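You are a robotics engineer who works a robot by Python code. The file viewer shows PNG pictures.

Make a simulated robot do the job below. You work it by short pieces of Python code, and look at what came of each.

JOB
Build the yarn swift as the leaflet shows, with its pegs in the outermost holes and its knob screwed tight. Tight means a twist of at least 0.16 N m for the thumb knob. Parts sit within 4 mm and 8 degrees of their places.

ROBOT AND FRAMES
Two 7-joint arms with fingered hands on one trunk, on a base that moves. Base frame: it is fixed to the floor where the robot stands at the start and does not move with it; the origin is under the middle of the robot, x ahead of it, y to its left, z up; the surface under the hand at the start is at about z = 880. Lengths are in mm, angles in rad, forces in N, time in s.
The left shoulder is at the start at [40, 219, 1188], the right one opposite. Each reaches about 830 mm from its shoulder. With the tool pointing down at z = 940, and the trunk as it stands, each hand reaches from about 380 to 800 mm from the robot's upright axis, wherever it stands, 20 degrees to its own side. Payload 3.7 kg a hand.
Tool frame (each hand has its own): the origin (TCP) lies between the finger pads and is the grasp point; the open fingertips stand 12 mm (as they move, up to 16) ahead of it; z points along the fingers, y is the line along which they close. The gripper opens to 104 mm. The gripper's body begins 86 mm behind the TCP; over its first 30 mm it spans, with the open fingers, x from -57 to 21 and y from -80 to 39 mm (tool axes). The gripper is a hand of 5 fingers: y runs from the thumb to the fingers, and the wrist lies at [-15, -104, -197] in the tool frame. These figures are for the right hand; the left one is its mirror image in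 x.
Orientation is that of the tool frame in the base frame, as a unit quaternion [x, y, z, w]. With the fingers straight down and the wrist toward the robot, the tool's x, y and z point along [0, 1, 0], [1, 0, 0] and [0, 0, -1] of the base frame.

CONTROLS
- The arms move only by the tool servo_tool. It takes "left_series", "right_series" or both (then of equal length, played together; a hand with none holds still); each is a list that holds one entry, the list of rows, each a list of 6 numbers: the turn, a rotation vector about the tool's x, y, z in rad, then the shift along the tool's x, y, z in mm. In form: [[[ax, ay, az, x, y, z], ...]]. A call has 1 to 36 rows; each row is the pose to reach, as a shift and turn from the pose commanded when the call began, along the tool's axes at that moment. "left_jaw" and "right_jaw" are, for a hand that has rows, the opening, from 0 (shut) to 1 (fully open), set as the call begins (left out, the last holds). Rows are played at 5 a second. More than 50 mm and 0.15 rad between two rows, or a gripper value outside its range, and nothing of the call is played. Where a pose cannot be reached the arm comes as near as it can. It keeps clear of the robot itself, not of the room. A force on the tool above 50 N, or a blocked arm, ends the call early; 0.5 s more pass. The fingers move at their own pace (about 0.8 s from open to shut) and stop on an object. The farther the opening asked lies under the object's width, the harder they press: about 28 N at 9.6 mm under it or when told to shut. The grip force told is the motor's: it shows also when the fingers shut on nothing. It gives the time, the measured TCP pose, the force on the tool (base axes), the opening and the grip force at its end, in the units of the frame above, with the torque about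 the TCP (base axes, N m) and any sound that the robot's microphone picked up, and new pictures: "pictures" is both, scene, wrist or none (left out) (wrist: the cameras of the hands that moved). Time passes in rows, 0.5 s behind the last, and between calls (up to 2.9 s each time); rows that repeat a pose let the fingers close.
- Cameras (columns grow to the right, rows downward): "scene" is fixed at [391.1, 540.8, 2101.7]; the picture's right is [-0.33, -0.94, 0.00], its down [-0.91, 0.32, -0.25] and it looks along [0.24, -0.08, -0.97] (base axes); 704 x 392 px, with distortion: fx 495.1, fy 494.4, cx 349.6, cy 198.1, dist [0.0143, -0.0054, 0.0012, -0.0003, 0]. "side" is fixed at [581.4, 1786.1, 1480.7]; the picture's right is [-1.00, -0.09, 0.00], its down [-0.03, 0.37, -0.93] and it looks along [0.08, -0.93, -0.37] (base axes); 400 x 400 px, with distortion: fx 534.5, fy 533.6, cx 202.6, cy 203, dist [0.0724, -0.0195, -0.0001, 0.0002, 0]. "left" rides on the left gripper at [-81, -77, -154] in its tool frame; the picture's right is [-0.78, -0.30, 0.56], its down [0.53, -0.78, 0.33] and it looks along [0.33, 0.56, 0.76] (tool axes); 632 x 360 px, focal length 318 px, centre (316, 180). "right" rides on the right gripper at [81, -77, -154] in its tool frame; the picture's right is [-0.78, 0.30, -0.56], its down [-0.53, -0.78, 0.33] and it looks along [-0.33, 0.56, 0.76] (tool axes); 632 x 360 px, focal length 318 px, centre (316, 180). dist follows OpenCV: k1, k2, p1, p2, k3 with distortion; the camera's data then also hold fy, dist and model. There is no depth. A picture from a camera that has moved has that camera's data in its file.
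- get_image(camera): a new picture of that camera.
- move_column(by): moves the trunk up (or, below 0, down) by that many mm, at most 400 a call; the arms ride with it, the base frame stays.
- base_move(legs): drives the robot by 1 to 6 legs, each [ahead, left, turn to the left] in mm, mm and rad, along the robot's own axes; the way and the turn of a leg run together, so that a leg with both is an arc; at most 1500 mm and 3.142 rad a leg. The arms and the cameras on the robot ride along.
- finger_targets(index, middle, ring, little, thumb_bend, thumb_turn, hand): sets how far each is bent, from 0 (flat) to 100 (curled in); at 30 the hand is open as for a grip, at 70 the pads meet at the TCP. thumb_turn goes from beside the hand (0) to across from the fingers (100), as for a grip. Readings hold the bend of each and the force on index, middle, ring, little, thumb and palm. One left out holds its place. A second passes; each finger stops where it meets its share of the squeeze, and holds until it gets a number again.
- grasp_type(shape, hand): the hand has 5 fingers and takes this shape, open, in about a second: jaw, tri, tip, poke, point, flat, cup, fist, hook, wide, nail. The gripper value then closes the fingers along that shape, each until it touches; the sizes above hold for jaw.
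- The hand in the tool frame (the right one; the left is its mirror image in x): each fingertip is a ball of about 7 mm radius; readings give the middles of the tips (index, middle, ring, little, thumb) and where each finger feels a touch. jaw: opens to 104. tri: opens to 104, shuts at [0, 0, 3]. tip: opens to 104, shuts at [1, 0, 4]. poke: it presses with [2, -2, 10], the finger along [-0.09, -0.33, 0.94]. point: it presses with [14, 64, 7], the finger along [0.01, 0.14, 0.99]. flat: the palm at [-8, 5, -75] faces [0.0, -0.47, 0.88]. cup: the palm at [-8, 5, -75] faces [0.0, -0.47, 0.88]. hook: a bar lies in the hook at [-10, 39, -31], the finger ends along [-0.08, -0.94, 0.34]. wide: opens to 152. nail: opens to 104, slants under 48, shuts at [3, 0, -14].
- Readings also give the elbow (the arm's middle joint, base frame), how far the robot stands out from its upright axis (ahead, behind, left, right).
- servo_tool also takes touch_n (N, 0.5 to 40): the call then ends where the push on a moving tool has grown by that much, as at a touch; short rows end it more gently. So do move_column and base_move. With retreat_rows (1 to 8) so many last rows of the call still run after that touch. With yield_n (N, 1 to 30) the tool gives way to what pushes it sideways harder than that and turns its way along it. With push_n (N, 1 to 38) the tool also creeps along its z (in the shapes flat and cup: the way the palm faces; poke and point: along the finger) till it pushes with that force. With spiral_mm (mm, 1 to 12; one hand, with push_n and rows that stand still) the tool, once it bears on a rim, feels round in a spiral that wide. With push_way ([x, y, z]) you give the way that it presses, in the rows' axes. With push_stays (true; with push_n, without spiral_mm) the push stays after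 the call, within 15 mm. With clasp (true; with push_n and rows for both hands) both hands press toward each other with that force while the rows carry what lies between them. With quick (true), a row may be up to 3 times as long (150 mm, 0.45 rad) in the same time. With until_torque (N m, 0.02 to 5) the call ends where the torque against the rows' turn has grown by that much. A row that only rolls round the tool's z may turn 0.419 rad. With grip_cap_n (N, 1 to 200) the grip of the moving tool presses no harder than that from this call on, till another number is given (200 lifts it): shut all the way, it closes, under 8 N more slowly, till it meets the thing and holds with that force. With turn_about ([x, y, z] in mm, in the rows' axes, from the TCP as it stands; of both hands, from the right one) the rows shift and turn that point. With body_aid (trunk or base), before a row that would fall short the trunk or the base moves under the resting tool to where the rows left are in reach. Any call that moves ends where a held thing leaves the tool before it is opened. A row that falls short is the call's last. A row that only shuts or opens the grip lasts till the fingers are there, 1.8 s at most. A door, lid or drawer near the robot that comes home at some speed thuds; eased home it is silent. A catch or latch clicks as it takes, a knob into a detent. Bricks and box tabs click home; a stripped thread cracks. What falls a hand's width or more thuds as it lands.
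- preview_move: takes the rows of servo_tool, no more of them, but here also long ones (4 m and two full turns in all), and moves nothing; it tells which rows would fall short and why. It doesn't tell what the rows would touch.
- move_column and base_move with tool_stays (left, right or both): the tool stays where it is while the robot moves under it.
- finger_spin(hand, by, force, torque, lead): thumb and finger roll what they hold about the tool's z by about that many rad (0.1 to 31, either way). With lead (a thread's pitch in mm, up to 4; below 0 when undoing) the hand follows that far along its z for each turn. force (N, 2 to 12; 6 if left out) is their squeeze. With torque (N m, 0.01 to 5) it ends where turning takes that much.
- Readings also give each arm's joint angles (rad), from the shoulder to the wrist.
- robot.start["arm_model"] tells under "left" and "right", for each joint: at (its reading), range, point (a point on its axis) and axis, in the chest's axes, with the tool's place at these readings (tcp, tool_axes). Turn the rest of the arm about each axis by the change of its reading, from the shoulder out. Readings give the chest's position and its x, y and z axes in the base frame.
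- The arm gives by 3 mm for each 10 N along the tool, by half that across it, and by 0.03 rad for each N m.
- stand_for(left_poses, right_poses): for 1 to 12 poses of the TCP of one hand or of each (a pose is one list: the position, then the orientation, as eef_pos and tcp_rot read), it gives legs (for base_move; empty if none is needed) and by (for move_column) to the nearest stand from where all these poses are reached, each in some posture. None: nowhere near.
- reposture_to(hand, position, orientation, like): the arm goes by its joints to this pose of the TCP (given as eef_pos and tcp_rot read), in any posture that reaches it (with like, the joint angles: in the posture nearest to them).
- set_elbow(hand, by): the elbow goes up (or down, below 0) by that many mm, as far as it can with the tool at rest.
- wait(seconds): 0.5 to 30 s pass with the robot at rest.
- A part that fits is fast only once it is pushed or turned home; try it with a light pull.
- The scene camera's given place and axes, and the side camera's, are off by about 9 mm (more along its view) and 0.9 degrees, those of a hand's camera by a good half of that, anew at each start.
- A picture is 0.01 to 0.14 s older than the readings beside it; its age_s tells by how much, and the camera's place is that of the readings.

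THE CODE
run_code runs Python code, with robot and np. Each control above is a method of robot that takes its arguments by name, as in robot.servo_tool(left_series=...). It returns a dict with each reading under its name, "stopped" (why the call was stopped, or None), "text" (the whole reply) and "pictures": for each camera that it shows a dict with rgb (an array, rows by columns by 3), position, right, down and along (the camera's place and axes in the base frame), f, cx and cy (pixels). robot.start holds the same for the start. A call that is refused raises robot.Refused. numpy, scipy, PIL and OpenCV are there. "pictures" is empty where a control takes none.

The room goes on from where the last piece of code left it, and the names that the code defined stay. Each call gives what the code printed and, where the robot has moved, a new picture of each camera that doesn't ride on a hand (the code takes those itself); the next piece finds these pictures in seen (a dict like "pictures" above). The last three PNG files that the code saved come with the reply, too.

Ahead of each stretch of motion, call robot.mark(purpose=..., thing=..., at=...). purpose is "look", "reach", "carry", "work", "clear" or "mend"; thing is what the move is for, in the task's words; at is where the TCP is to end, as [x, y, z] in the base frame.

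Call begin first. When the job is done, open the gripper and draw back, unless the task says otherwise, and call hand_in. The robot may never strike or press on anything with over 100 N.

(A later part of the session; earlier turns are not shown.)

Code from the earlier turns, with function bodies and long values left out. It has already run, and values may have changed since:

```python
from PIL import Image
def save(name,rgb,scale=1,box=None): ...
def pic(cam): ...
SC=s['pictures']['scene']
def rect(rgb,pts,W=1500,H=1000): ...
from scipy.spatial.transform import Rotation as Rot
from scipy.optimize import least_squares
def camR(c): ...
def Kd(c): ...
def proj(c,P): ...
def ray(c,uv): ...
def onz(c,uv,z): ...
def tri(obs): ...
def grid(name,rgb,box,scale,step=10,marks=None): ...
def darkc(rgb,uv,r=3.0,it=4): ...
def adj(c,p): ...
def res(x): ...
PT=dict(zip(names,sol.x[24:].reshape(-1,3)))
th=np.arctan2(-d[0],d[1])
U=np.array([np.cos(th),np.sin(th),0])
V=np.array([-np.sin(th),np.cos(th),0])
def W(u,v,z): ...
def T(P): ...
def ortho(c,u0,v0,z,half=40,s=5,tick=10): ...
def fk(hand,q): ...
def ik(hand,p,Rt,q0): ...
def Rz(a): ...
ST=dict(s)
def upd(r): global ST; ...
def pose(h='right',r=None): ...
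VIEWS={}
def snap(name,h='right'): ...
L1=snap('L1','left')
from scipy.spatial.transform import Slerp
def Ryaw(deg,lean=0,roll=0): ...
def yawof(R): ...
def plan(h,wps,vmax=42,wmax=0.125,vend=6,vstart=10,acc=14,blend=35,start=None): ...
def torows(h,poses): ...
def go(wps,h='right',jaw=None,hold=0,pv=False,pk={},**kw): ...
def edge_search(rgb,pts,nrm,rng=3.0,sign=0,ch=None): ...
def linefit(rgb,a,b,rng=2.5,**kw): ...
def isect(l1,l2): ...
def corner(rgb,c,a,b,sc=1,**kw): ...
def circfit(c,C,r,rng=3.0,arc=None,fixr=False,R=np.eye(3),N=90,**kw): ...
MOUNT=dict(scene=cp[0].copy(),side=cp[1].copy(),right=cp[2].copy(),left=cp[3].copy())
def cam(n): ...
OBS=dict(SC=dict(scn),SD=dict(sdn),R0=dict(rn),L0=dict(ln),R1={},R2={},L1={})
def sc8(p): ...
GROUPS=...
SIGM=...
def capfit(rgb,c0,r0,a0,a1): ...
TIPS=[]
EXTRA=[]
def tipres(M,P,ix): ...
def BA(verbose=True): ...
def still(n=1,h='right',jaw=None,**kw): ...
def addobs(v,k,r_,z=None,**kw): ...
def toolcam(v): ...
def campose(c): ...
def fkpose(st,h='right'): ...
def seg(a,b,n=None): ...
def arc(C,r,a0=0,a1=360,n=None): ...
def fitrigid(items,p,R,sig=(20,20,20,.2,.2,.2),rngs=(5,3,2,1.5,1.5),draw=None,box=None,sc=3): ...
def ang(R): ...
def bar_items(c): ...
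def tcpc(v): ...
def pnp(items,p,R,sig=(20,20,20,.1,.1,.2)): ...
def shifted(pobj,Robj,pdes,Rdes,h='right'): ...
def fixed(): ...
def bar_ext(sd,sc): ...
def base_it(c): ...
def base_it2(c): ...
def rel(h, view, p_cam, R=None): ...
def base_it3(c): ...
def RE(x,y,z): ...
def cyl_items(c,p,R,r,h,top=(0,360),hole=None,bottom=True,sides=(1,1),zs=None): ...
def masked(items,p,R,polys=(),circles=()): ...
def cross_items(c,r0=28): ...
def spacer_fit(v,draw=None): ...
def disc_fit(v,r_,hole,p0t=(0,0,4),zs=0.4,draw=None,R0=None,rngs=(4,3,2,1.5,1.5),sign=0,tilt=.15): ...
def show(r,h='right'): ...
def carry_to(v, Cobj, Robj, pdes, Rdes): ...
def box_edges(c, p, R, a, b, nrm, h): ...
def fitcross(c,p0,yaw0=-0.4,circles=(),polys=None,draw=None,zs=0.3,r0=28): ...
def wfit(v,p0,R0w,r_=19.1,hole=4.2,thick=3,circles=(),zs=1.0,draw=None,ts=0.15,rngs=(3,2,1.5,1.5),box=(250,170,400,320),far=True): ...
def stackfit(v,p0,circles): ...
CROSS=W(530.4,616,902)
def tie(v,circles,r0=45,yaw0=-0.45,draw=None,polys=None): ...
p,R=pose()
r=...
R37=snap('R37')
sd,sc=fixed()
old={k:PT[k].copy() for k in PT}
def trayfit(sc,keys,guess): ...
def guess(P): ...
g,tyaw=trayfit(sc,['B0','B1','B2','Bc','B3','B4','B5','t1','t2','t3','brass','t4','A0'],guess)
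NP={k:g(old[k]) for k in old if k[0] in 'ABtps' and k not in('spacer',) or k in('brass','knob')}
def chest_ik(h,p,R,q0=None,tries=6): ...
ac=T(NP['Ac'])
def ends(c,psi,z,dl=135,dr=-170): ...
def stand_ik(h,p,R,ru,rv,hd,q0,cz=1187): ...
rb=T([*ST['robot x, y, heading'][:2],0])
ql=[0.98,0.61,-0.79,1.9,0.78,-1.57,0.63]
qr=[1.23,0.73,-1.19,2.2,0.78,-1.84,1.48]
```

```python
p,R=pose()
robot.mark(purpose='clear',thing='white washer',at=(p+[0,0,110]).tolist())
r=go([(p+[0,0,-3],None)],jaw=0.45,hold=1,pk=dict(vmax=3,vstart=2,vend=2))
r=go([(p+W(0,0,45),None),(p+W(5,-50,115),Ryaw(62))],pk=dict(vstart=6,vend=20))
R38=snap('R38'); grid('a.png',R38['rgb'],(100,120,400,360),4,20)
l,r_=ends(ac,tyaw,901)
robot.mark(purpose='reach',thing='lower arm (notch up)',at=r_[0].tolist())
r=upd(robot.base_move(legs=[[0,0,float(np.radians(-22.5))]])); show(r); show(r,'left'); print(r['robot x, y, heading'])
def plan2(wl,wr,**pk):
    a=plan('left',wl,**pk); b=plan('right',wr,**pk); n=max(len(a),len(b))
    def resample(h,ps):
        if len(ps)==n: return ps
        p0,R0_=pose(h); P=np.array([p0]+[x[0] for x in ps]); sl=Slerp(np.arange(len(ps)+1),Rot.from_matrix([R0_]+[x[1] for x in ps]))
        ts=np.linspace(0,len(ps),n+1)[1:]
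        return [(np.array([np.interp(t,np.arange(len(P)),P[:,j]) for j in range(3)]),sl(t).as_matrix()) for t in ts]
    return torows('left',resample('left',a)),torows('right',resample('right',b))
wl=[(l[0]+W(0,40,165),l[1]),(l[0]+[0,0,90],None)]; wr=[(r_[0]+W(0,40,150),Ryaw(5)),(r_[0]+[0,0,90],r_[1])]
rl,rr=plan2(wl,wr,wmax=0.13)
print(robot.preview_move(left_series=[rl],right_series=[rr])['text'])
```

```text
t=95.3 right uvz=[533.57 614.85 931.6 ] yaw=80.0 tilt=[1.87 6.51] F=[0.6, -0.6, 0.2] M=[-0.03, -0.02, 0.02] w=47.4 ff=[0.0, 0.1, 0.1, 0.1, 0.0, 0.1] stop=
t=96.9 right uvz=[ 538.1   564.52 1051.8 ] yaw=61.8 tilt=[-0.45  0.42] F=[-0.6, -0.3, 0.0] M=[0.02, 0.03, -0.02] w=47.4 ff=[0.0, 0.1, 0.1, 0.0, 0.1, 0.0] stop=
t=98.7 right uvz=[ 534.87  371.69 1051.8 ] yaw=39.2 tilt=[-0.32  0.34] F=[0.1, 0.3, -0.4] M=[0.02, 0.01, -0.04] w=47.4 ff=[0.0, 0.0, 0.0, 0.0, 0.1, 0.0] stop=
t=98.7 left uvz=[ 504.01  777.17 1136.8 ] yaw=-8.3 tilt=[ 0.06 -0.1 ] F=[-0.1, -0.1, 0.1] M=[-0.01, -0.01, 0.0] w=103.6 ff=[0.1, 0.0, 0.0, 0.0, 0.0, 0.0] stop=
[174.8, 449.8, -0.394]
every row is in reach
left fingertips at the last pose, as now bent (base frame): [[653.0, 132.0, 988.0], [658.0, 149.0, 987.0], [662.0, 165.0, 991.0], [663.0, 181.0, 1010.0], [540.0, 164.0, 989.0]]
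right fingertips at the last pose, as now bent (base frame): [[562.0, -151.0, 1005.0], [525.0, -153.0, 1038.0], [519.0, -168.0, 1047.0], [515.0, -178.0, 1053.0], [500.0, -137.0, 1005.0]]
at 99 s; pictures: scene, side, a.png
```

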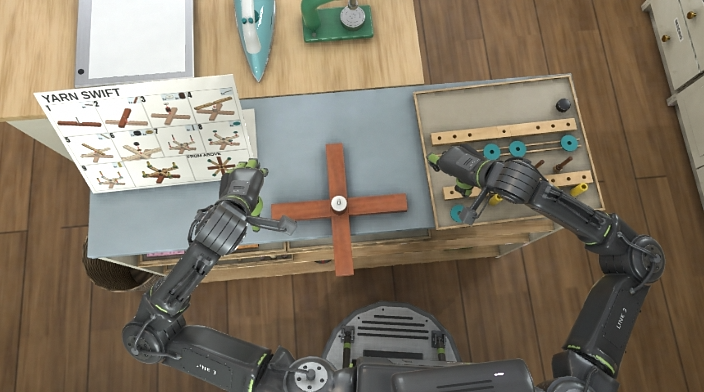

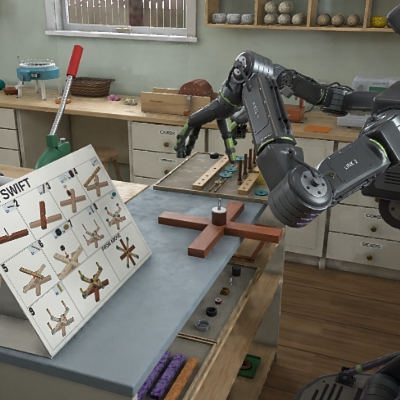

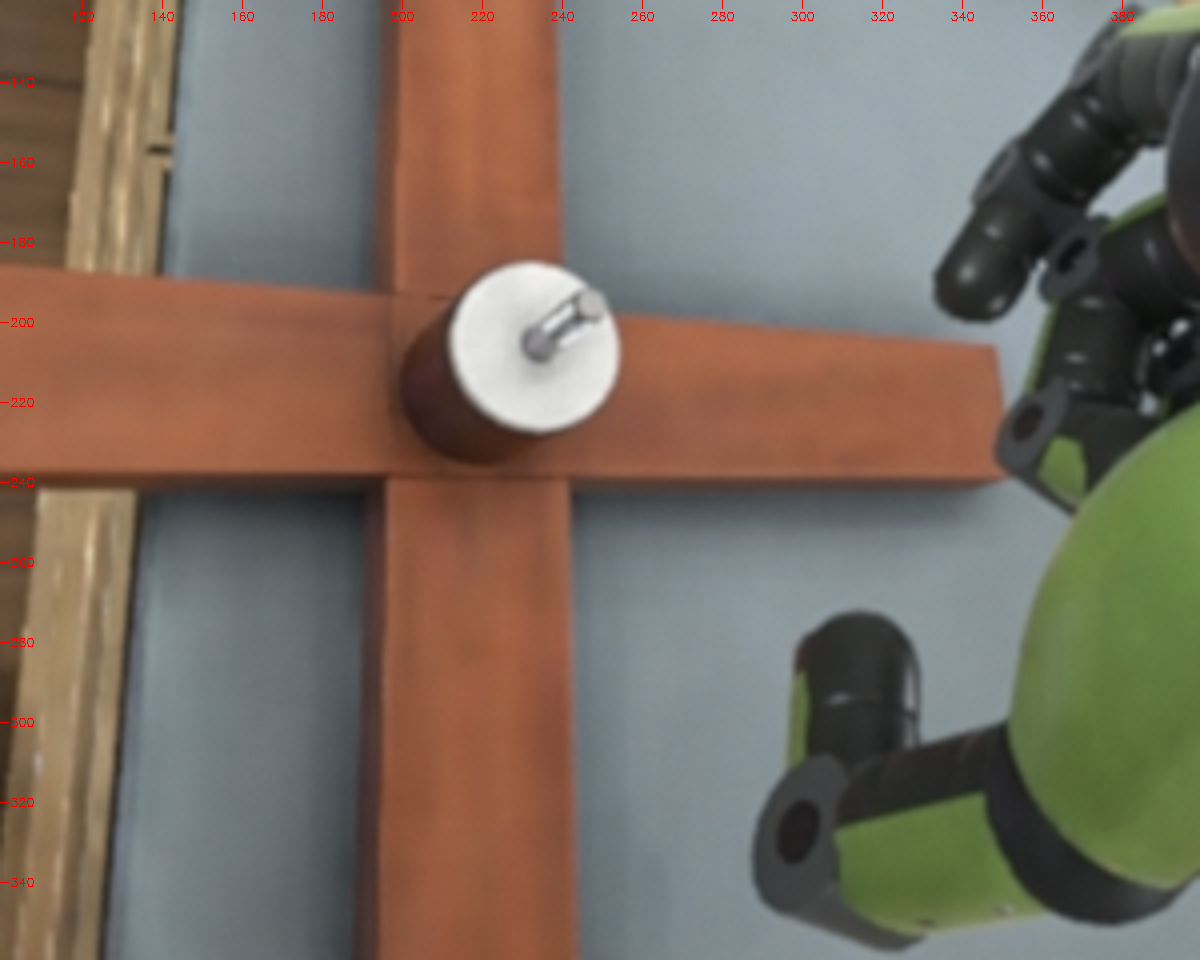

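```python
r=upd(robot.servo_tool(left_series=[rl],right_series=[rr])); 
r=upd(robot.grasp_type(shape='tri',hand='right')); r=upd(robot.grasp_type(shape='tri',hand='left')); show(r); show(r,'left')
print(r['left_joint angles'],r['left_elbow'],r['left_fingertips'])
R39=snap('R39'); L2=snap('L2','left')
ks=['A0','A1','A2','Ac','A3','A4','A5','p1','p2','p3','p4','s1','s2','s3','s4','t4','brass','t1','t2','t3']
grid('a.png',R39['rgb'],(0,0,632,360),2,40,marks=proj(cam('R39'),[NP[k] for k in ks]))
grid('b.png',L2['rgb'],(0,0,632,360),2,40,marks=proj(cam('L2'),[NP[k] for k in ks]))
```

```text
t=105.1 right uvz=[549.99 -10.44 990.8 ] yaw=1.7 tilt=[-0.14  0.18] F=[0.2, -0.9, 0.3] M=[-0.04, -0.05, -0.01] w=95.5 ff=[0.0, 0.1, 0.0, 0.1, 0.0, 0.0] stop=
t=105.1 left uvz=[541.13 292.18 991.6 ] yaw=1.9 tilt=[0.18 0.14] F=[-0.4, -1.1, 0.8] M=[-0.02, 0.01, -0.03] w=102.2 ff=[0.0, 0.0, 0.1, 0.1, 0.0, 0.0] stop=
[1.604, -0.082, -1.59, 1.412, 0.965, -1.618, 1.662] [569.5, 475.9, 1195.2] [[-8.1, 58.3, 3.7], [9.2, 58.7, 4.3], [26.4, -6.9, -50.0], [36.1, -8.7, -55.8], [-0.4, -58.9, 2.2]]
at 106 s; pictures: scene, side, a.png, b.png
```

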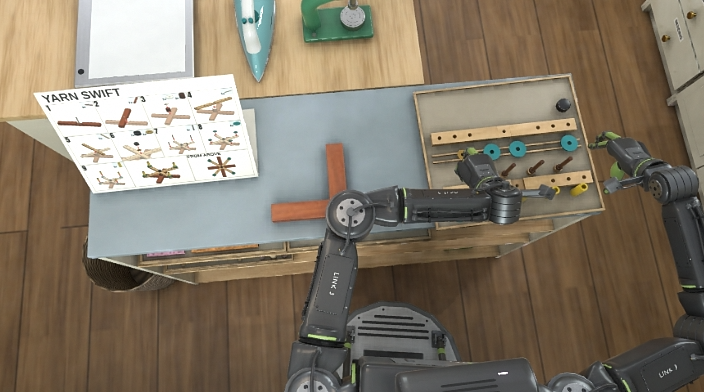

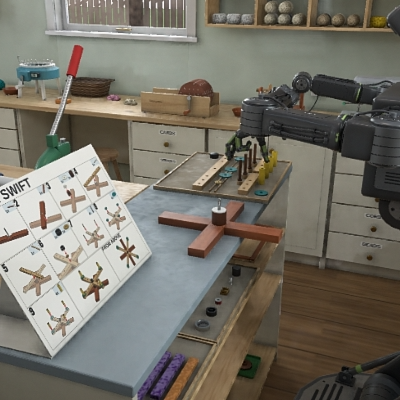

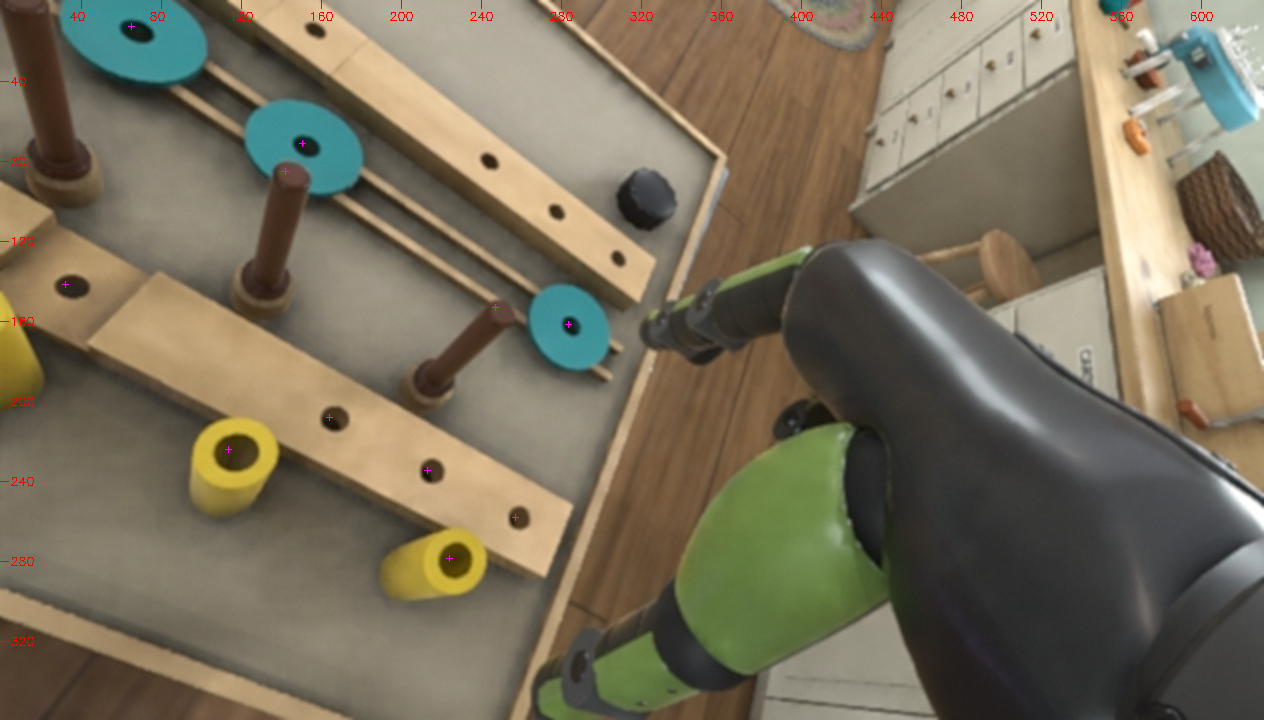

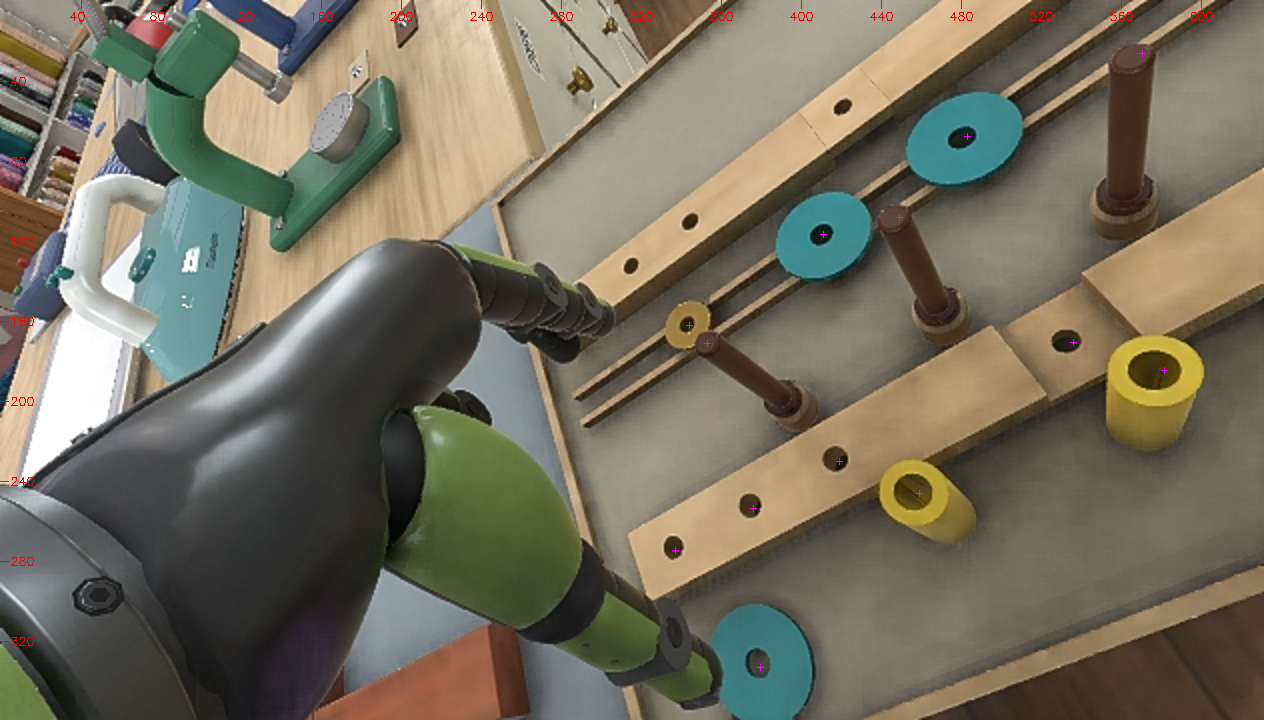

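```python
import inspect
for v,pts in (('R39',dict(Ac=(72,287),A3=(334,419),A4=(432,471),A5=(519,517),Bc=(315,30),B3=(489,161),B4=(556,211),B5=(618,259),t1=(137,31),t2=(306,146),t3=(571,326),s3=(236,452),s4=(455,560),p3=(291,176),p4=(501,312))),
              ('L2',dict(A0=(673,547),A1=(750,505),A2=(835,459),Ac=(1066,341),B1=(631,266),B2=(689,221),Bc=(842,107),brass=(687,324),t1=(821,234),t2=(962,137),t4=(758,663),s1=(913,492),s2=(1154,370),p1=(707,344),p2=(895,219),p3=(1133,59)))):
    c=cam(v); OBS[v]={}
    for k,uv in pts.items():
        C0=onz(c,np.array(uv)/2-.5,NP[k][2]); r_={'A':4.8,'B':4.8,'t':5.2,'s':5.3,'p':4.8,'b':4.2}[k[0]] if k[1]!='c' else 4.2
        if k[0]=='p': OBS[v][k+'n']=np.array(uv)/2-.5
        else:
            C,rr,e,n=circfit(c,C0,r_,rng=2,sign=1); OBS[v][k+'n']=proj(c,C)[0]
        PT.setdefault(k+'n',NP[k].copy())
VIEWS['SC2']=dict(pic('scene'),hand='scene'); OBS['SC2']={}
for k in ['B0','B1','B2','Bc','B3','B4','B5','t1','t2','t3','t4','A4','A5']:
    OBS['SC2'][k+'n']=darkc(VIEWS['SC2']['rgb'],proj(cam('SC2'),NP[k])[0],2.5); PT.setdefault(k+'n',NP[k].copy())
del OBS['SC2']['A4n'],OBS['SC2']['A5n']
for i,c0,a0,a1 in [(0,(297.5,158.5),-40,100),(1,(280,171.5),-10,130)]:
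    cc,rr=capfit(L2['rgb'],c0,9,a0,a1); print(cc,rr); TIPS.append(('L2',i,cc))
for i,c0,a0,a1 in [(1,(280,173.5),-10,130),(2,(260,183),-30,130)]:
    cc,rr=capfit(L1['rgb'],c0,8.5,a0,a1); print(cc,rr); TIPS.append(('L1',i,cc))
GROUPS[0]+= [k+'n' for k in GROUPS[0]]; GROUPS[3]+=['t1n','t2n','t3n']; GROUPS[5]+=['p3n']
GROUPS+= [['Ac','Acn'],['t4','t4n']]
def BA(verbose=True):
    nm=sorted({k for o in OBS.values() for k in o if sum(k in o2 for o2 in OBS.values())>=2})
    ix={k:i for i,k in enumerate(nm)}; ms=list(MOUNT); vs=list(OBS); hv=[v for v in vs if VIEWS[v]['hand'] in('left','right')]
    P0=np.array([PT[k] for k in nm]); nP=P0.size; sv=np.r_[[0.0008]*3,[1.0]*3]
    def res(x,detail=False):
        M=dict(zip(ms,x[:24].reshape(4,6))); P=x[24:24+nP].reshape(-1,3); DV=dict(zip(hv,x[24+nP:].reshape(-1,6)))
        r=[M[m]/SIGM[m] for m in ms]+[DV[v]/sv for v in hv]; D={}
        for v in vs:
            ks=[k for k in OBS[v] if k in ix]
            if not ks: continue
            e=proj(adj(VIEWS[v],M[VIEWS[v]['hand']]+DV.get(v,0)),P[[ix[k] for k in ks]])-np.array([OBS[v][k] for k in ks]); r.append(e.ravel()/0.3); D[v]=dict(zip(ks,e))
        for g in GROUPS:
            z=np.array([P[ix[k],2] for k in g if k in ix])
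            if len(z)>1: r.append((z-z.mean())/0.2)
        r+=[f(M,P,ix) for f in EXTRA]
        return D if detail else np.concatenate(r)
    so=least_squares(res,np.r_[np.concatenate([MOUNT[m] for m in ms]),P0.ravel(),np.zeros(6*len(hv))],loss='soft_l1',x_scale=np.r_[np.tile([.001]*3+[1]*3,4),np.ones(nP),np.tile([.001]*3+[1]*3,len(hv))],max_nfev=30)
    for m,p in zip(ms,so.x[:24].reshape(4,6)): MOUNT[m]=p
    PT.update(zip(nm,so.x[24:24+nP].reshape(-1,3)))
    sd=np.sqrt(np.diag(np.linalg.inv(so.jac.T@so.jac)))[:24].reshape(4,6)
    for m,e in zip(ms,sd): print(m,np.degrees(MOUNT[m][:3]),MOUNT[m][3:],'+-',np.degrees(e[:3]),e[3:])
    print([(v,round(float(np.sqrt(np.mean(np.array(list(d.values()))**2))),2),{k:e.round(1).tolist() for k,e in d.items() if np.abs(e).max()>0.8}) for v,d in res(so.x,True).items() if d])
    print('extra',[f(MOUNT,so.x[24:24+nP].reshape(-1,3),ix) for f in EXTRA])
def tipres(M,P,ix):
    r=[]
    for v,i,cc in TIPS:
        c=VIEWS[v]; h=c['hand']; t=np.array(c['st'][h+'_fingertips'][i]); d=np.array([0,-0.6,0.8]) if c['st'][h+'_bend'][i]>40 else np.array([0,0.2,1])
        tcv,Rv=tcpc(v); p=proj(adj(c,M[h]),[tcv+Rv@(t+d*k) for k in (1,2)]); dd=p[1]-p[0]; dd/=np.linalg.norm(dd); e=cc-p[0]
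        r+= [e@dd/3.0,(e[0]*dd[1]-e[1]*dd[0])/1.5]
    return np.array(r)
EXTRA[0]=tipres
M_old={k:v.copy() for k,v in MOUNT.items()}
BA()
print(M_old['right'][3:],np.degrees(M_old['right'][:3]))
for k in sorted(PT):
    if k.endswith('n') and len(k)<7: print(k,T(PT[k]),end='; ')
```

```text
[298.27 159.36] 8.385794411727144
[281.25 172.92] 8.263188097735194
[279.   173.34] 9.292580445277837
[259.2  182.63] 9.022360398443539
scene [-0.19  0.24  0.31] [ 1.96  3.75 -6.44] +- [0.17 0.15 0.09] [3.31 3.72 2.5 ]
side [ 0.06 -0.37 -0.74] [ 2.27  1.44 -3.09] +- [0.1  0.11 0.18] [3.34 3.16 4.76]
right [-0.42 -0.27 -0.01] [-0.77 -0.91 -0.67] +- [0.11 0.11 0.11] [0.79 0.81 1.49]
left [-0.11  0.06  0.29] [ 3.45  0.89 -8.54] +- [0.15 0.18 0.14] [1.21 0.84 1.81]
[('SC', 0.14, {}), ('SD', 0.23, {'c1d': [0.2, 1.2]}), ('R0', 0.06, {}), ('L0', 0.15, {}), ('R1', 0.05, {}), ('R2', 0.03, {}), ('L1', 0.03, {}), ('R3', 0.04, {}), ('R4', 0.01, {}), ('R5', 0.02, {}), ('R13', 0.04, {}), ('R19', 0.06, {}), ('R39', 0.04, {}), ('L2', 0.04, {}), ('SC2', 0.5, {'t4n': [0.1, -2.2]})]
extra [array([ 0.21, -0.26, -0.36,  0.37,  0.31,  0.06, -0.37, -0.12, -0.2 , -0.36, -0.39,  0.35,  0.01,  0.02]), array([-0.8 , -0.18, -0.13])]
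[ 0.71 -0.88 -2.33] [-0.51 -0.27  0.05]
A0n [541.25 329.83 904.46]; A1n [542.45 290.08 904.42]; A2n [543.37 250.1  904.44]; A3n [548.15  70.31 904.46]; A4n [549.13  30.38 904.46]; A5n [550.26  -9.67 904.45]; Acn [546.27 160.45 894.12]; B0n [687.73 340.92 904.49]; B1n [690.23 301.55 902.31]; B2n [691.11 261.62 902.3 ]; B3n [695.18  81.66 902.29]; B4n [695.99  41.68 902.29]; B5n [696.7    1.8  902.31]; Bcn [693.05 171.61 902.33]; brassn [641.16 286.39 898.4 ]; p1n [577.19 258.64 973.96]; p2n [578.41 188.22 973.91]; p3n [580.36 118.54 971.68]; p4n [582.7   48.85 973.96]; s1n [510.69 226.33 943.89]; s2n [512.51 156.65 943.89]; s3n [514.27  86.81 943.89]; s4n [515.91  16.86 943.88]; t1n [641.14 210.34 897.54]; t2n [643.14 142.38 897.55]; t3n [647.11   6.52 897.56]; t4n [488.5  316.88 890.03];
at 108 s; pictures: none, as the robot has not moved
```

```python
HELD=[]
for v,meas,touch in (('R22',(-0.84,0.51,2.94),(-0.15,0.15,2.9)),('R34',(3.64,-0.37,-11.35),(3.5,-0.6,-11.8))):
    tcv,Rv=tcpc(v); HELD.append((v,proj(adj(VIEWS[v],M_old['right']),tcv+Rv@np.array(meas))[0],np.array(touch)))
def heldres(M,P,ix):
    r=[]
    for v,uv,t in HELD:
        tcv,Rv=tcpc(v); r+=list((proj(adj(VIEWS[v],M['right']),tcv+Rv@t)[0]-uv)/0.8)
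    return np.array(r+[(P[ix['B1'],2]-904.6)/0.4])
EXTRA.append(heldres); del OBS['SC2']['t4n']
BA()
def armfit(v,keys,offs):
    c=cam(v); P=np.array([T(onz(c,OBS[v][k+'n'],904.5 if k!='Ac' else 896.3))[:2] for k in keys]); offs=np.array(offs,float)
    A=np.c_[np.ones(len(offs)),offs]; x=np.linalg.lstsq(A,P,rcond=None)[0]; psi=np.degrees(np.arctan2(-x[1,0],x[1,1])); print(v,x[0],psi,np.linalg.norm(x[1]),(A@x-P).round(2).tolist()); return x[0],psi
cl,psl=armfit('L2',['A0','A1','A2','Ac'],[170,130,90,0]); cr,psr=armfit('R39',['Ac','A3','A4','A5'],[0,-90,-130,-170])
psi=(psl+psr)/2
GL=rel('left','L2',ends(cl,psl,901.3)[0][0]+W(1,0,0)); GR=rel('right','R39',ends(cr,psr,901.3)[1][0]+W(1,0,0)); print(T(GL),T(GR))
for k in ('p1','s1','t4'): print(k,T(onz(cam('L2'),OBS['L2'][k+'n'],old[k][2]))[:2]-cl)
for k in ('p4','s4'): print(k,T(onz(cam('R39'),OBS['R39'][k+'n'],old[k][2]))[:2]-cr)
```

```text
scene [-0.18  0.24  0.3 ] [ 2.37  4.26 -8.42] +- [0.17 0.16 0.09] [3.36 3.79 2.29]
side [ 0.09 -0.36 -0.75] [ 3.02  0.31 -2.97] +- [0.1  0.11 0.18] [3.4  3.05 4.74]
right [-0.43 -0.28 -0.02] [ 0.16 -0.72 -2.7 ] +- [0.11 0.11 0.11] [0.54 0.5  0.82]
left [-0.09  0.03  0.27] [  3.35   0.84 -10.18] +- [0.15 0.17 0.14] [1.21 0.83 1.52]
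[('SC', 0.13, {}), ('SD', 0.23, {'c1d': [0.2, 1.2]}), ('R0', 0.06, {}), ('L0', 0.14, {}), ('R1', 0.05, {}), ('R2', 0.03, {}), ('L1', 0.03, {}), ('R3', 0.04, {}), ('R4', 0.01, {}), ('R5', 0.02, {}), ('R13', 0.04, {}), ('R19', 0.05, {}), ('R39', 0.04, {}), ('L2', 0.04, {}), ('SC2', 0.09, {})]
extra [array([-0.01,  0.64, -0.59,  1.37,  0.04,  1.18, -0.53, -0.06, -0.38, -0.36, -0.57,  0.34, -0.21, -0.03]), array([-0.04, -0.29, -0.23]), array([-0.19,  0.12,  1.83,  0.54, -0.27])]
L2 [545.81 160.68] 1.640788308305346 0.9936653639395264 [[-0.07, 0.01], [0.07, -0.02], [0.02, -0.01], [-0.03, 0.01]]
R39 [545.67 158.68] 1.6823335179849932 0.9987362082309826 [[0.02, -0.03], [-0.04, 0.03], [-0.02, 0.07], [0.03, -0.07]]
[542.17 294.07 901.9 ] [551.13 -12.24 900.6 ]
p1 [29.53 97.3 ]
s1 [-35.53  65.74]
t4 [-57.38 155.19]
p4 [  36.55 -111.55]
s4 [ -29.66 -143.47]
at 108 s; pictures: none, as the robot has not moved
```

```python
def go2(wl,wr,jl=None,jr=None,hold=0,pk={},**kw):
    rl,rr=plan2(wl,wr,**pk); rl+=[rl[-1]]*hold; rr+=[rr[-1]]*hold
    a=dict(left_series=[rl],right_series=[rr])
    if jl is not None: a['left_jaw']=jl
    if jr is not None: a['right_jaw']=jr
    r=upd(robot.servo_tool(**a,**kw)); show(r,'left'); show(r,'right'); return r
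r=go2([(GL+[0,0,22],Ryaw(psi))],[(GR+[0,0,22],Ryaw(psi))],0.44,0.44,pk=dict(vmax=20,vend=6,vstart=6,acc=8),hold=1)
R40=snap('R40'); L3=snap('L3','left')
def holes(v,keys):
    c=cam(v); OBS.setdefault(v,{}); out={}
    for k in keys:
        C,rr,e,n=circfit(c,NP[k],4.8,rng=5,sign=1); out[k]=C; print(v,k,T(C),round(rr,2),round(e,2),n)
    return out
hl=holes('L3',['A1','A2']); hr=holes('R40',['A3','A4','A5'])
for v,h in (('L3','left'),('R40','right')):
    tcv,Rv=tcpc(v); print(h,T(tcv),[T(x) for x in (np.array(ST[h+'_fingertips'])@Rv.T+tcv)[[0,1,4]]])
Image.fromarray(np.hstack([L3['rgb'][100:360,200:520],R40['rgb'][100:360,110:430]])).resize((1600,650),Image.BICUBIC).save('a.png')
```

```text
t=112.4 left uvz=[544.66 295.35 924.3 ] yaw=1.3 tilt=[-0.23  0.11] F=[-0.2, 0.6, -0.4] M=[0.01, 0.03, -0.02] w=46.1 ff=[0.0, 0.0, 0.0, 0.0, 0.0, 0.0] stop=
t=112.4 right uvz=[551.4  -10.29 923.1 ] yaw=1.7 tilt=[ 0.14 -0.18] F=[1.5, 0.4, 0.8] M=[0.01, -0.04, 0.01] w=46.6 ff=[0.0, 0.1, 0.0, 0.1, 0.0, 0.0] stop=
L3 A1 [541.7  290.39 904.42] 4.99 0.1 90
L3 A2 [542.86 250.35 904.44] 5.0 0.1 90
R40 A3 [548.49  69.93 904.46] 4.75 0.07 90
R40 A4 [549.66  29.99 904.46] 4.74 0.07 90
R40 A5 [550.91  -9.99 904.45] 4.72 0.08 90
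left [543.1  295.89 925.33] [array([572.4 , 288.21, 921.33]), array([573.01, 304.43, 922.12]), array([513.12, 294.79, 921.88])]
right [551.41  -8.83 923.42] [array([580.53,  -0.12, 919.68]), array([581.59, -17.5 , 919.36]), array([519.81,  -9.76, 919.84])]
at 112 s; pictures: scene, side, a.png
```

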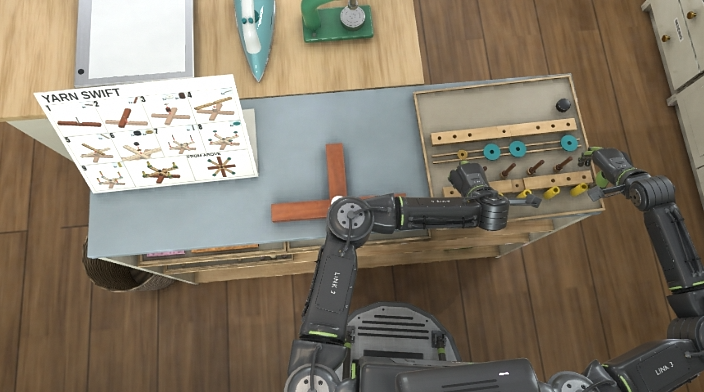

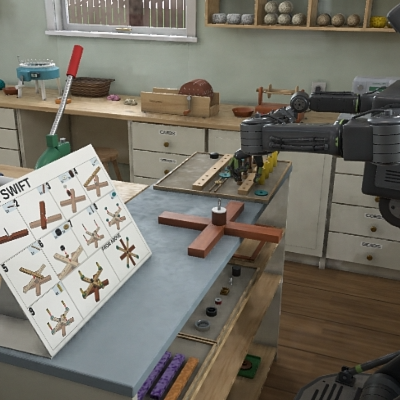

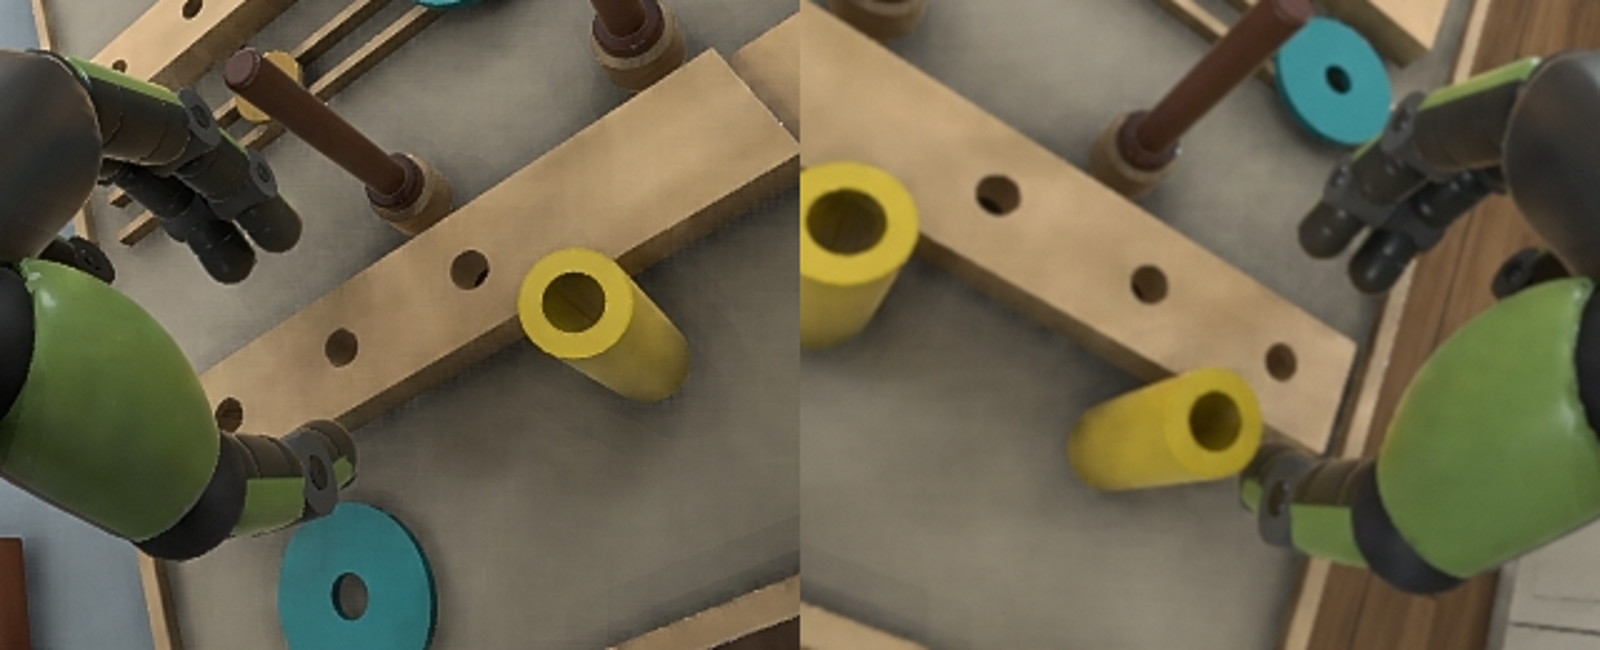

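```python
pl,Rl=pose('left'); pr,Rr=pose('right')
r=go2([(pl+W(-1,0,-24.0),Ryaw(psi))],[(pr+W(0,-0.5,-22.2),None)],pk=dict(vmax=5,vend=3,vstart=4),touch_n=2.5)
L4=snap('L4','left'); R41=snap('R41')
for v,h in (('L4','left'),('R41','right')):
    tcv,Rv=tcpc(v); print(h,T(tcv),[T(x) for x in (np.array(ST[h+'_fingertips'])@Rv.T+tcv)[[0,1,4]]])
if not r['stopped']:
    r=upd(robot.servo_tool(left_series=[[[0.]*6]*3],right_series=[[[0.]*6]*3],left_jaw=0.0,right_jaw=0.0,grip_cap_n=12)); show(r,'left'); show(r)
    print(r['left_fingertips'],r['right_fingertips'])
L5=snap('L5','left'); R42=snap('R42')
Image.fromarray(np.hstack([L5['rgb'][100:360,200:520],R42['rgb'][100:360,110:430]])).resize((1600,650),Image.BICUBIC).save('a.png')
```

```text
t=114.0 left uvz=[543.28 295.1  898.6 ] yaw=1.9 tilt=[-0.09 -0.07] F=[0.2, 0.3, 1.3] M=[0.01, 0.0, -0.03] w=46.6 ff=[0.5, 0.1, 0.0, 0.0, 0.7, 0.0] stop=
    left_touch: [[-13.1, 31.0, 12.1], -, -, -, [-4.3, -34.5, 12.4]]
t=114.0 right uvz=[552.01 -12.3  901.1 ] yaw=1.7 tilt=[ 0.07 -0.09] F=[0.8, -0.5, -0.4] M=[-0.01, -0.02, -0.05] w=46.6 ff=[0.1, 0.0, 0.0, 0.1, 0.1, 0.1] stop=
left [542.54 294.77 898.55] [array([571.9 , 287.32, 894.57]), array([572.37, 303.55, 895.22]), array([511.55, 293.93, 895.27])]
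right [551.47  -8.91 901.28] [array([580.59,  -0.16, 897.57]), array([581.66, -17.54, 897.23]), array([519.88,  -9.86, 897.67])]
t=116.1 left uvz=[543.28 295.1  898.8 ] yaw=1.9 tilt=[ 0.07 -0.09] F=[-0.34, -0.16, 1.88] M=[0.03, 0.06, 0.03] w=27.2 ff=[5.5, 5.5, 0.1, 0.0, 13.6, 0.0] stop=
    left_touch: [[-8.9, 15.6, 3.9], [9.0, 14.1, 4.3], -, -, [-0.8, -18.4, 5.1]]
t=116.1 right uvz=[551.87 -12.14 901.1 ] yaw=1.7 tilt=[ 0.07 -0.09] F=[-0.13, 0.05, -0.03] M=[0.0, 0.0, 0.02] w=25.3 ff=[5.3, 6.1, 0.0, 0.0, 11.5, 0.0] stop=
    right_touch: [[9.3, 14.4, 4.9], [-9.3, 14.3, 4.3], -, -, [0.1, -17.9, 2.8]]
[[-9.0, 18.8, 4.1], [8.9, 20.6, 3.3], [25.2, -7.2, -64.7], [36.1, -7.9, -69.2], [0.3, -21.7, 3.1]] [[9.8, 19.0, 3.7], [-8.8, 18.7, 4.3], [-24.1, -6.6, -64.1], [-35.9, -5.9, -69.1], [0.1, -23.1, 3.5]]
at 116 s; pictures: scene, side, a.png
```

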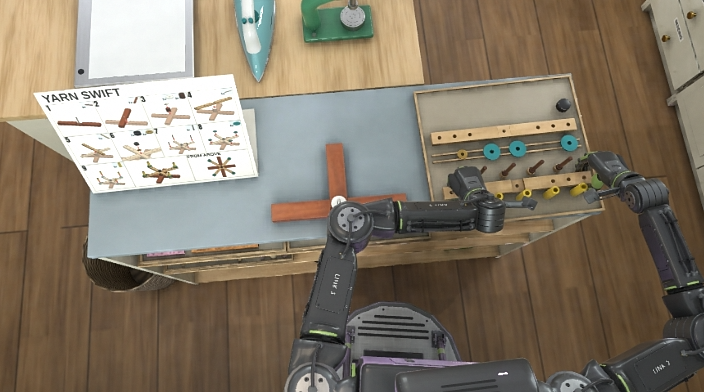

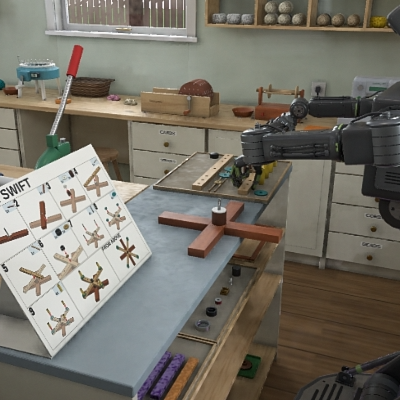

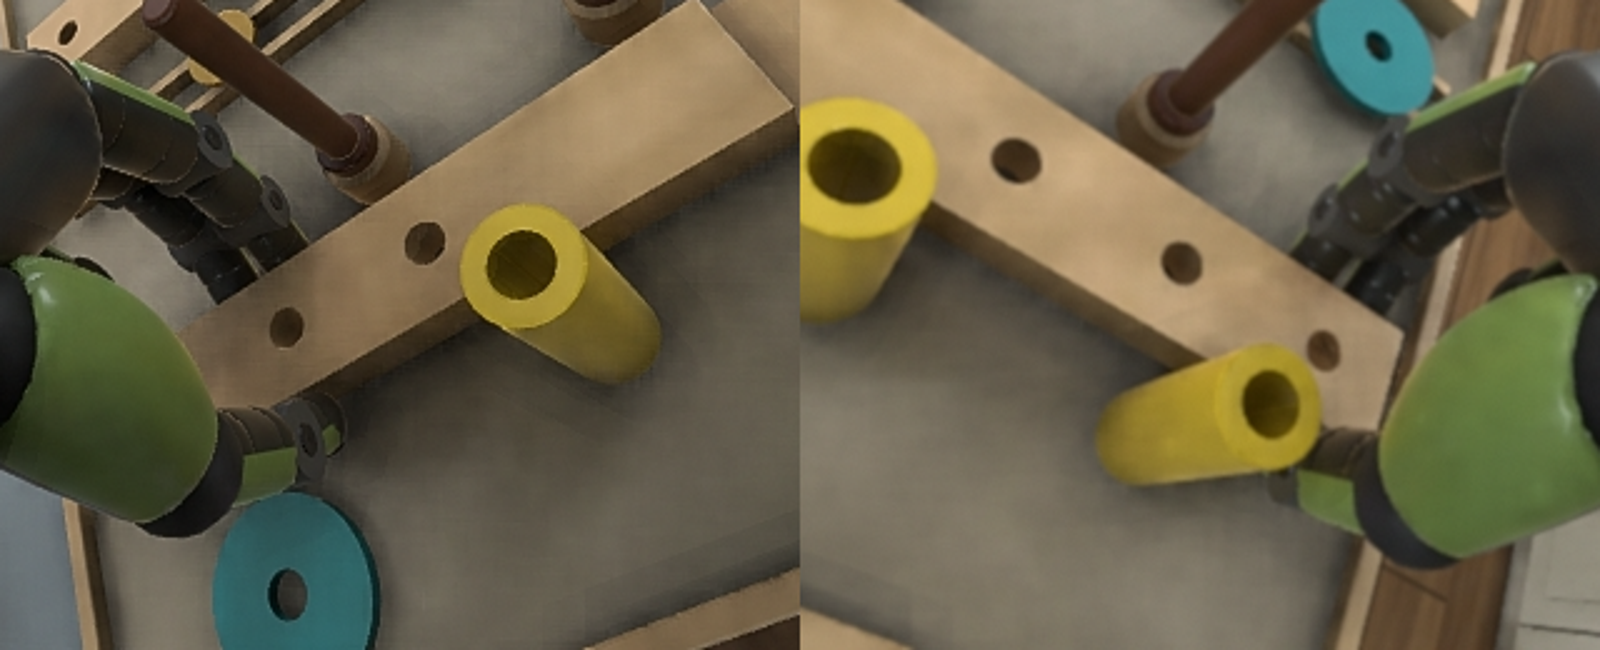

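```python
def rigid2(pobj,Robj,wps,**pk):
    ps=plan('right',wps,start=(pobj,Robj),**pk); out={}
    for h in ('left','right'):
        p,R=pose(h); out[h+'_series']=[torows(h,[(q+Q@Robj.T@(p-pobj),Q@Robj.T@R) for q,Q in ps])]
    return out
pA=W(545,160,904.5); RA=RE(0,0,psi)
a=rigid2(pA,RA,[(pA+W(0.5,0,8),None),(pA+W(1,0,60),None),(pA+W(3,10,108),None)],vmax=16,vstart=3,acc=4,vend=10)
print(robot.preview_move(**a)['text'].split('\n')[0])
robot.mark(purpose='carry',thing='lower arm (notch up)',at=W(650,496,990).tolist())
r=upd(robot.servo_tool(**a)); show(r,'left'); show(r)
L6=snap('L6','left'); R43=snap('R43')
Image.fromarray(np.hstack([L6['rgb'][0:360,200:632],R43['rgb'][0:360,0:432]])).resize((1728,720),Image.BICUBIC).save('a.png')
print(r['left_joint angles'])
```

```text
every row is in reach
t=118.6 left uvz=[ 545.03  305.66 1007.5 ] yaw=1.9 tilt=[0. 0.] F=[-0.2, -1.7, -0.6] M=[-0.02, 0.05, 0.01] w=27.1 ff=[5.4, 5.2, 0.1, 0.0, 10.5, 0.0] stop=
    left_touch: [[-8.4, 15.3, 4.4], [8.3, 15.0, 3.9], -, -, [0.1, -17.1, 2.8]]
t=118.6 right uvz=[ 555.88   -1.11 1008.8 ] yaw=1.9 tilt=[ 0.14 -0.18] F=[-0.4, 1.5, 0.4] M=[0.0, -0.01, 0.0] w=25.1 ff=[5.2, 6.1, 0.0, 0.0, 11.5, 0.1] stop=
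    right_touch: [[8.7, 14.8, 3.2], [-8.9, 14.2, 3.8], -, -, [0.4, -18.5, 2.9]]
[1.569, -0.042, -1.508, 1.457, 0.913, -1.681, 1.62]
at 119 s; pictures: scene, side, a.png
```

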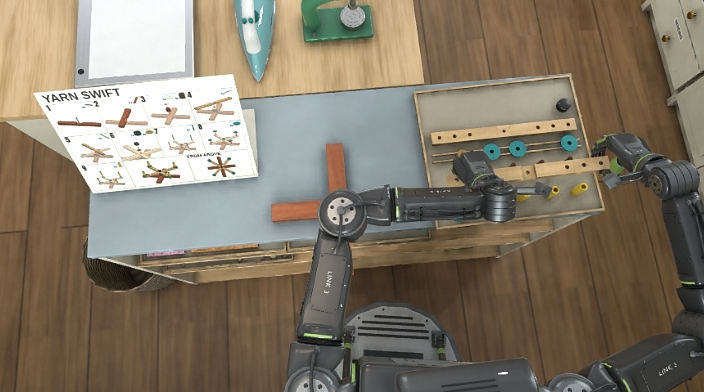

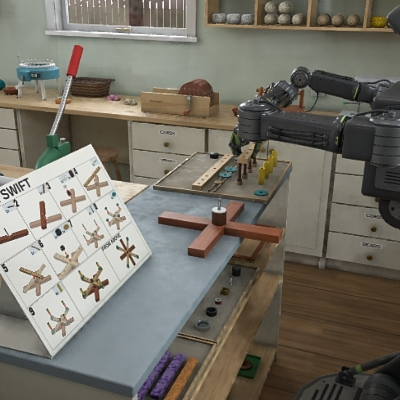

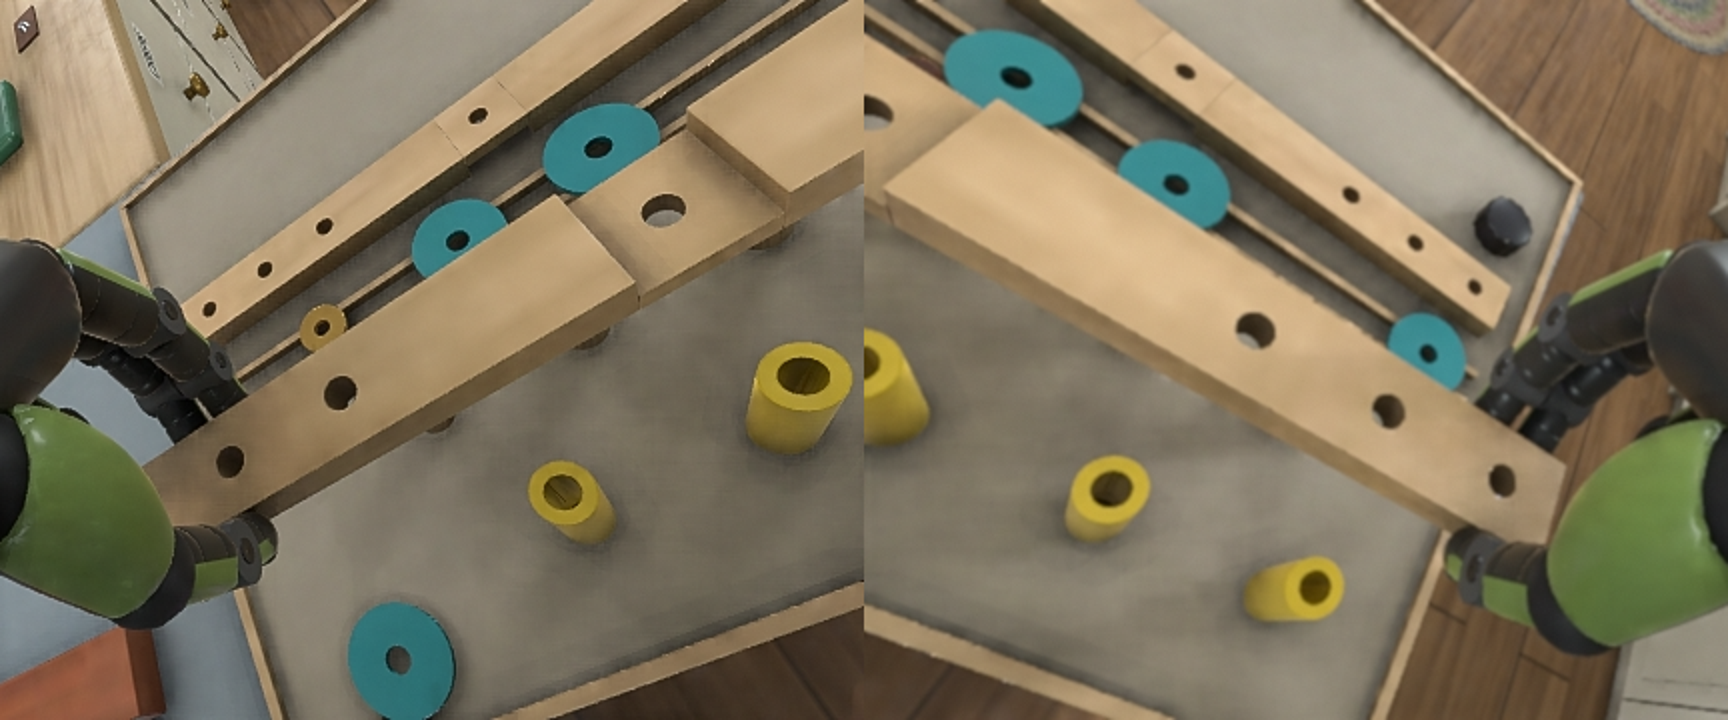

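```python
def obj_from_hands():
    pl,Rl=pose('left'); pr,Rr=pose('right'); d=pl-pr; ps=np.degrees(np.arctan2(-(d@U),d@V))
    c=pr+d*(169.8/np.linalg.norm(d)); c=c+Rz(th+np.radians(ps))@[-1.5,0,4.4]; return c,RE(0,0,ps)
print(T(obj_from_hands()[0]),ang(obj_from_hands()[1]))
r=upd(robot.base_move(legs=[[0,0,float(np.radians(22.7))]])); show(r,'left'); show(r); print(r['robot x, y, heading'])
pA,RA=obj_from_hands(); print(T(pA),ang(RA))
for ps_ in (44.6,):
    a=rigid2(pA,RA,[(W(545,580,1014),RE(0,0,ps_-2)),(W(530.4,616,1002),RE(0,0,ps_))],vmax=26,wmax=0.06,vstart=6,acc=8,vend=5)
    print(ps_,len(a['left_series'][0]),robot.preview_move(**a)['text'])
```

```text
[ 548.38  168.53 1012.48] [0.   0.   2.02]
t=120.3 left uvz=[ 574.5   502.06 1006.2 ] yaw=24.4 tilt=[-0.07 -0.09] F=[0.2, -2.2, -0.6] M=[0.01, 0.04, 0.02] w=26.8 ff=[5.5, 5.1, 0.0, 0.0, 10.4, 0.0] stop=
    left_touch: [[-9.1, 15.4, 3.7], [8.0, 15.9, 3.9], -, -, [0.6, -16.4, 2.8]]
t=120.3 right uvz=[ 701.65  223.17 1006.8 ] yaw=24.3 tilt=[ 0.09 -0.07] F=[-0.7, 2.9, -0.4] M=[0.0, 0.0, 0.05] w=25.0 ff=[5.1, 5.9, 0.0, 0.1, 11.4, 0.0] stop=
    right_touch: [[8.6, 14.2, 3.5], [-9.4, 14.2, 4.3], -, -, [-0.5, -17.6, 3.4]]
[175.4, 453.6, -0.0]
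[ 629.85  377.05 1010.87] [ 0.    0.   24.51]
44.6 13 every row is in reach
left fingertips at the last pose, as now bent (base frame): [[619.0, 589.0, 994.0], [612.0, 604.0, 994.0], [581.0, 606.0, 1063.0], [574.0, 616.0, 1068.0], [579.0, 576.0, 995.0]]
right fingertips at the last pose, as now bent (base frame): [[765.0, 339.0, 994.0], [774.0, 323.0, 995.0], [761.0, 298.0, 1064.0], [767.0, 287.0, 1070.0], [733.0, 310.0, 996.0]]
at 120 s; pictures: scene, side
```

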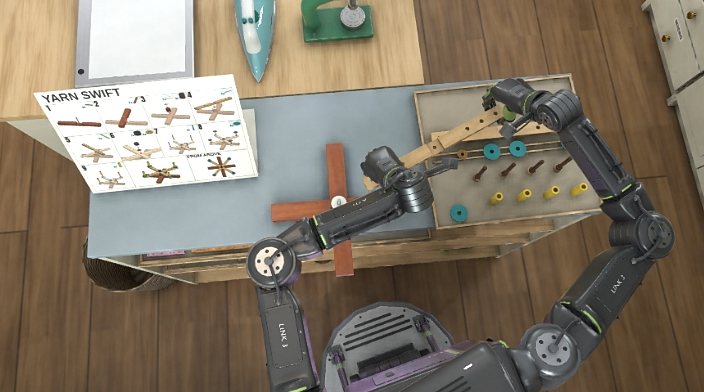

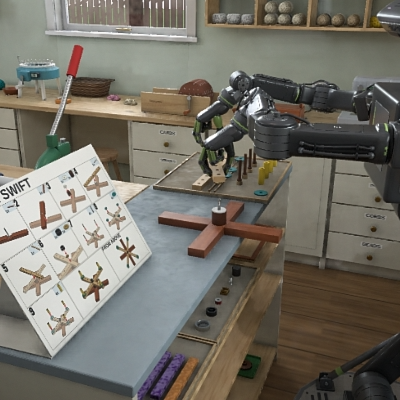

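```python
r=upd(robot.servo_tool(**a)); show(r,'left'); show(r); print(r['left_joint angles'],r['right_joint angles'])
L7=snap('L7','left'); R44=snap('R44')
pA,RA=obj_from_hands()
grid('a.png',L7['rgb'],(200,0,632,360),3,20,marks=proj(cam('L7'),[CROSS,CROSS+[0,0,70],pA-[0,0,8]]))
grid('b.png',R44['rgb'],(0,0,432,360),3,20,marks=proj(cam('R44'),[CROSS,CROSS+[0,0,70],pA-[0,0,8]]))
grid('c.png',pic('side')['rgb'],(150,140,300,260),8,10)
```

```text
t=123.7 left uvz=[435.43 716.11 997.8 ] yaw=44.3 tilt=[-0.08  0.31] F=[0.4, -0.1, -0.5] M=[-0.01, -0.02, 0.0] w=26.8 ff=[5.4, 5.3, 0.1, 0.1, 10.8, 0.1] stop=
    left_touch: [[-9.5, 15.3, 4.4], [7.3, 14.3, 2.6], -, -, [0.5, -17.8, 2.9]]
t=123.7 right uvz=[650.84 497.61 998.9 ] yaw=44.2 tilt=[0.06 0.1 ] F=[0.2, -0.2, 0.2] M=[-0.02, -0.01, 0.03] w=25.0 ff=[5.2, 6.1, 0.0, 0.0, 11.4, 0.0] stop=
    right_touch: [[8.8, 13.1, 4.3], [-8.3, 13.7, 3.5], -, -, [-0.1, -18.8, 3.5]]
[1.777, 0.616, -1.747, 2.218, 1.114, -1.765, 2.091] [1.316, 0.663, -1.157, 1.607, 1.148, -1.218, 0.363]
at 124 s; pictures: scene, side, a.png, b.png, c.png
```

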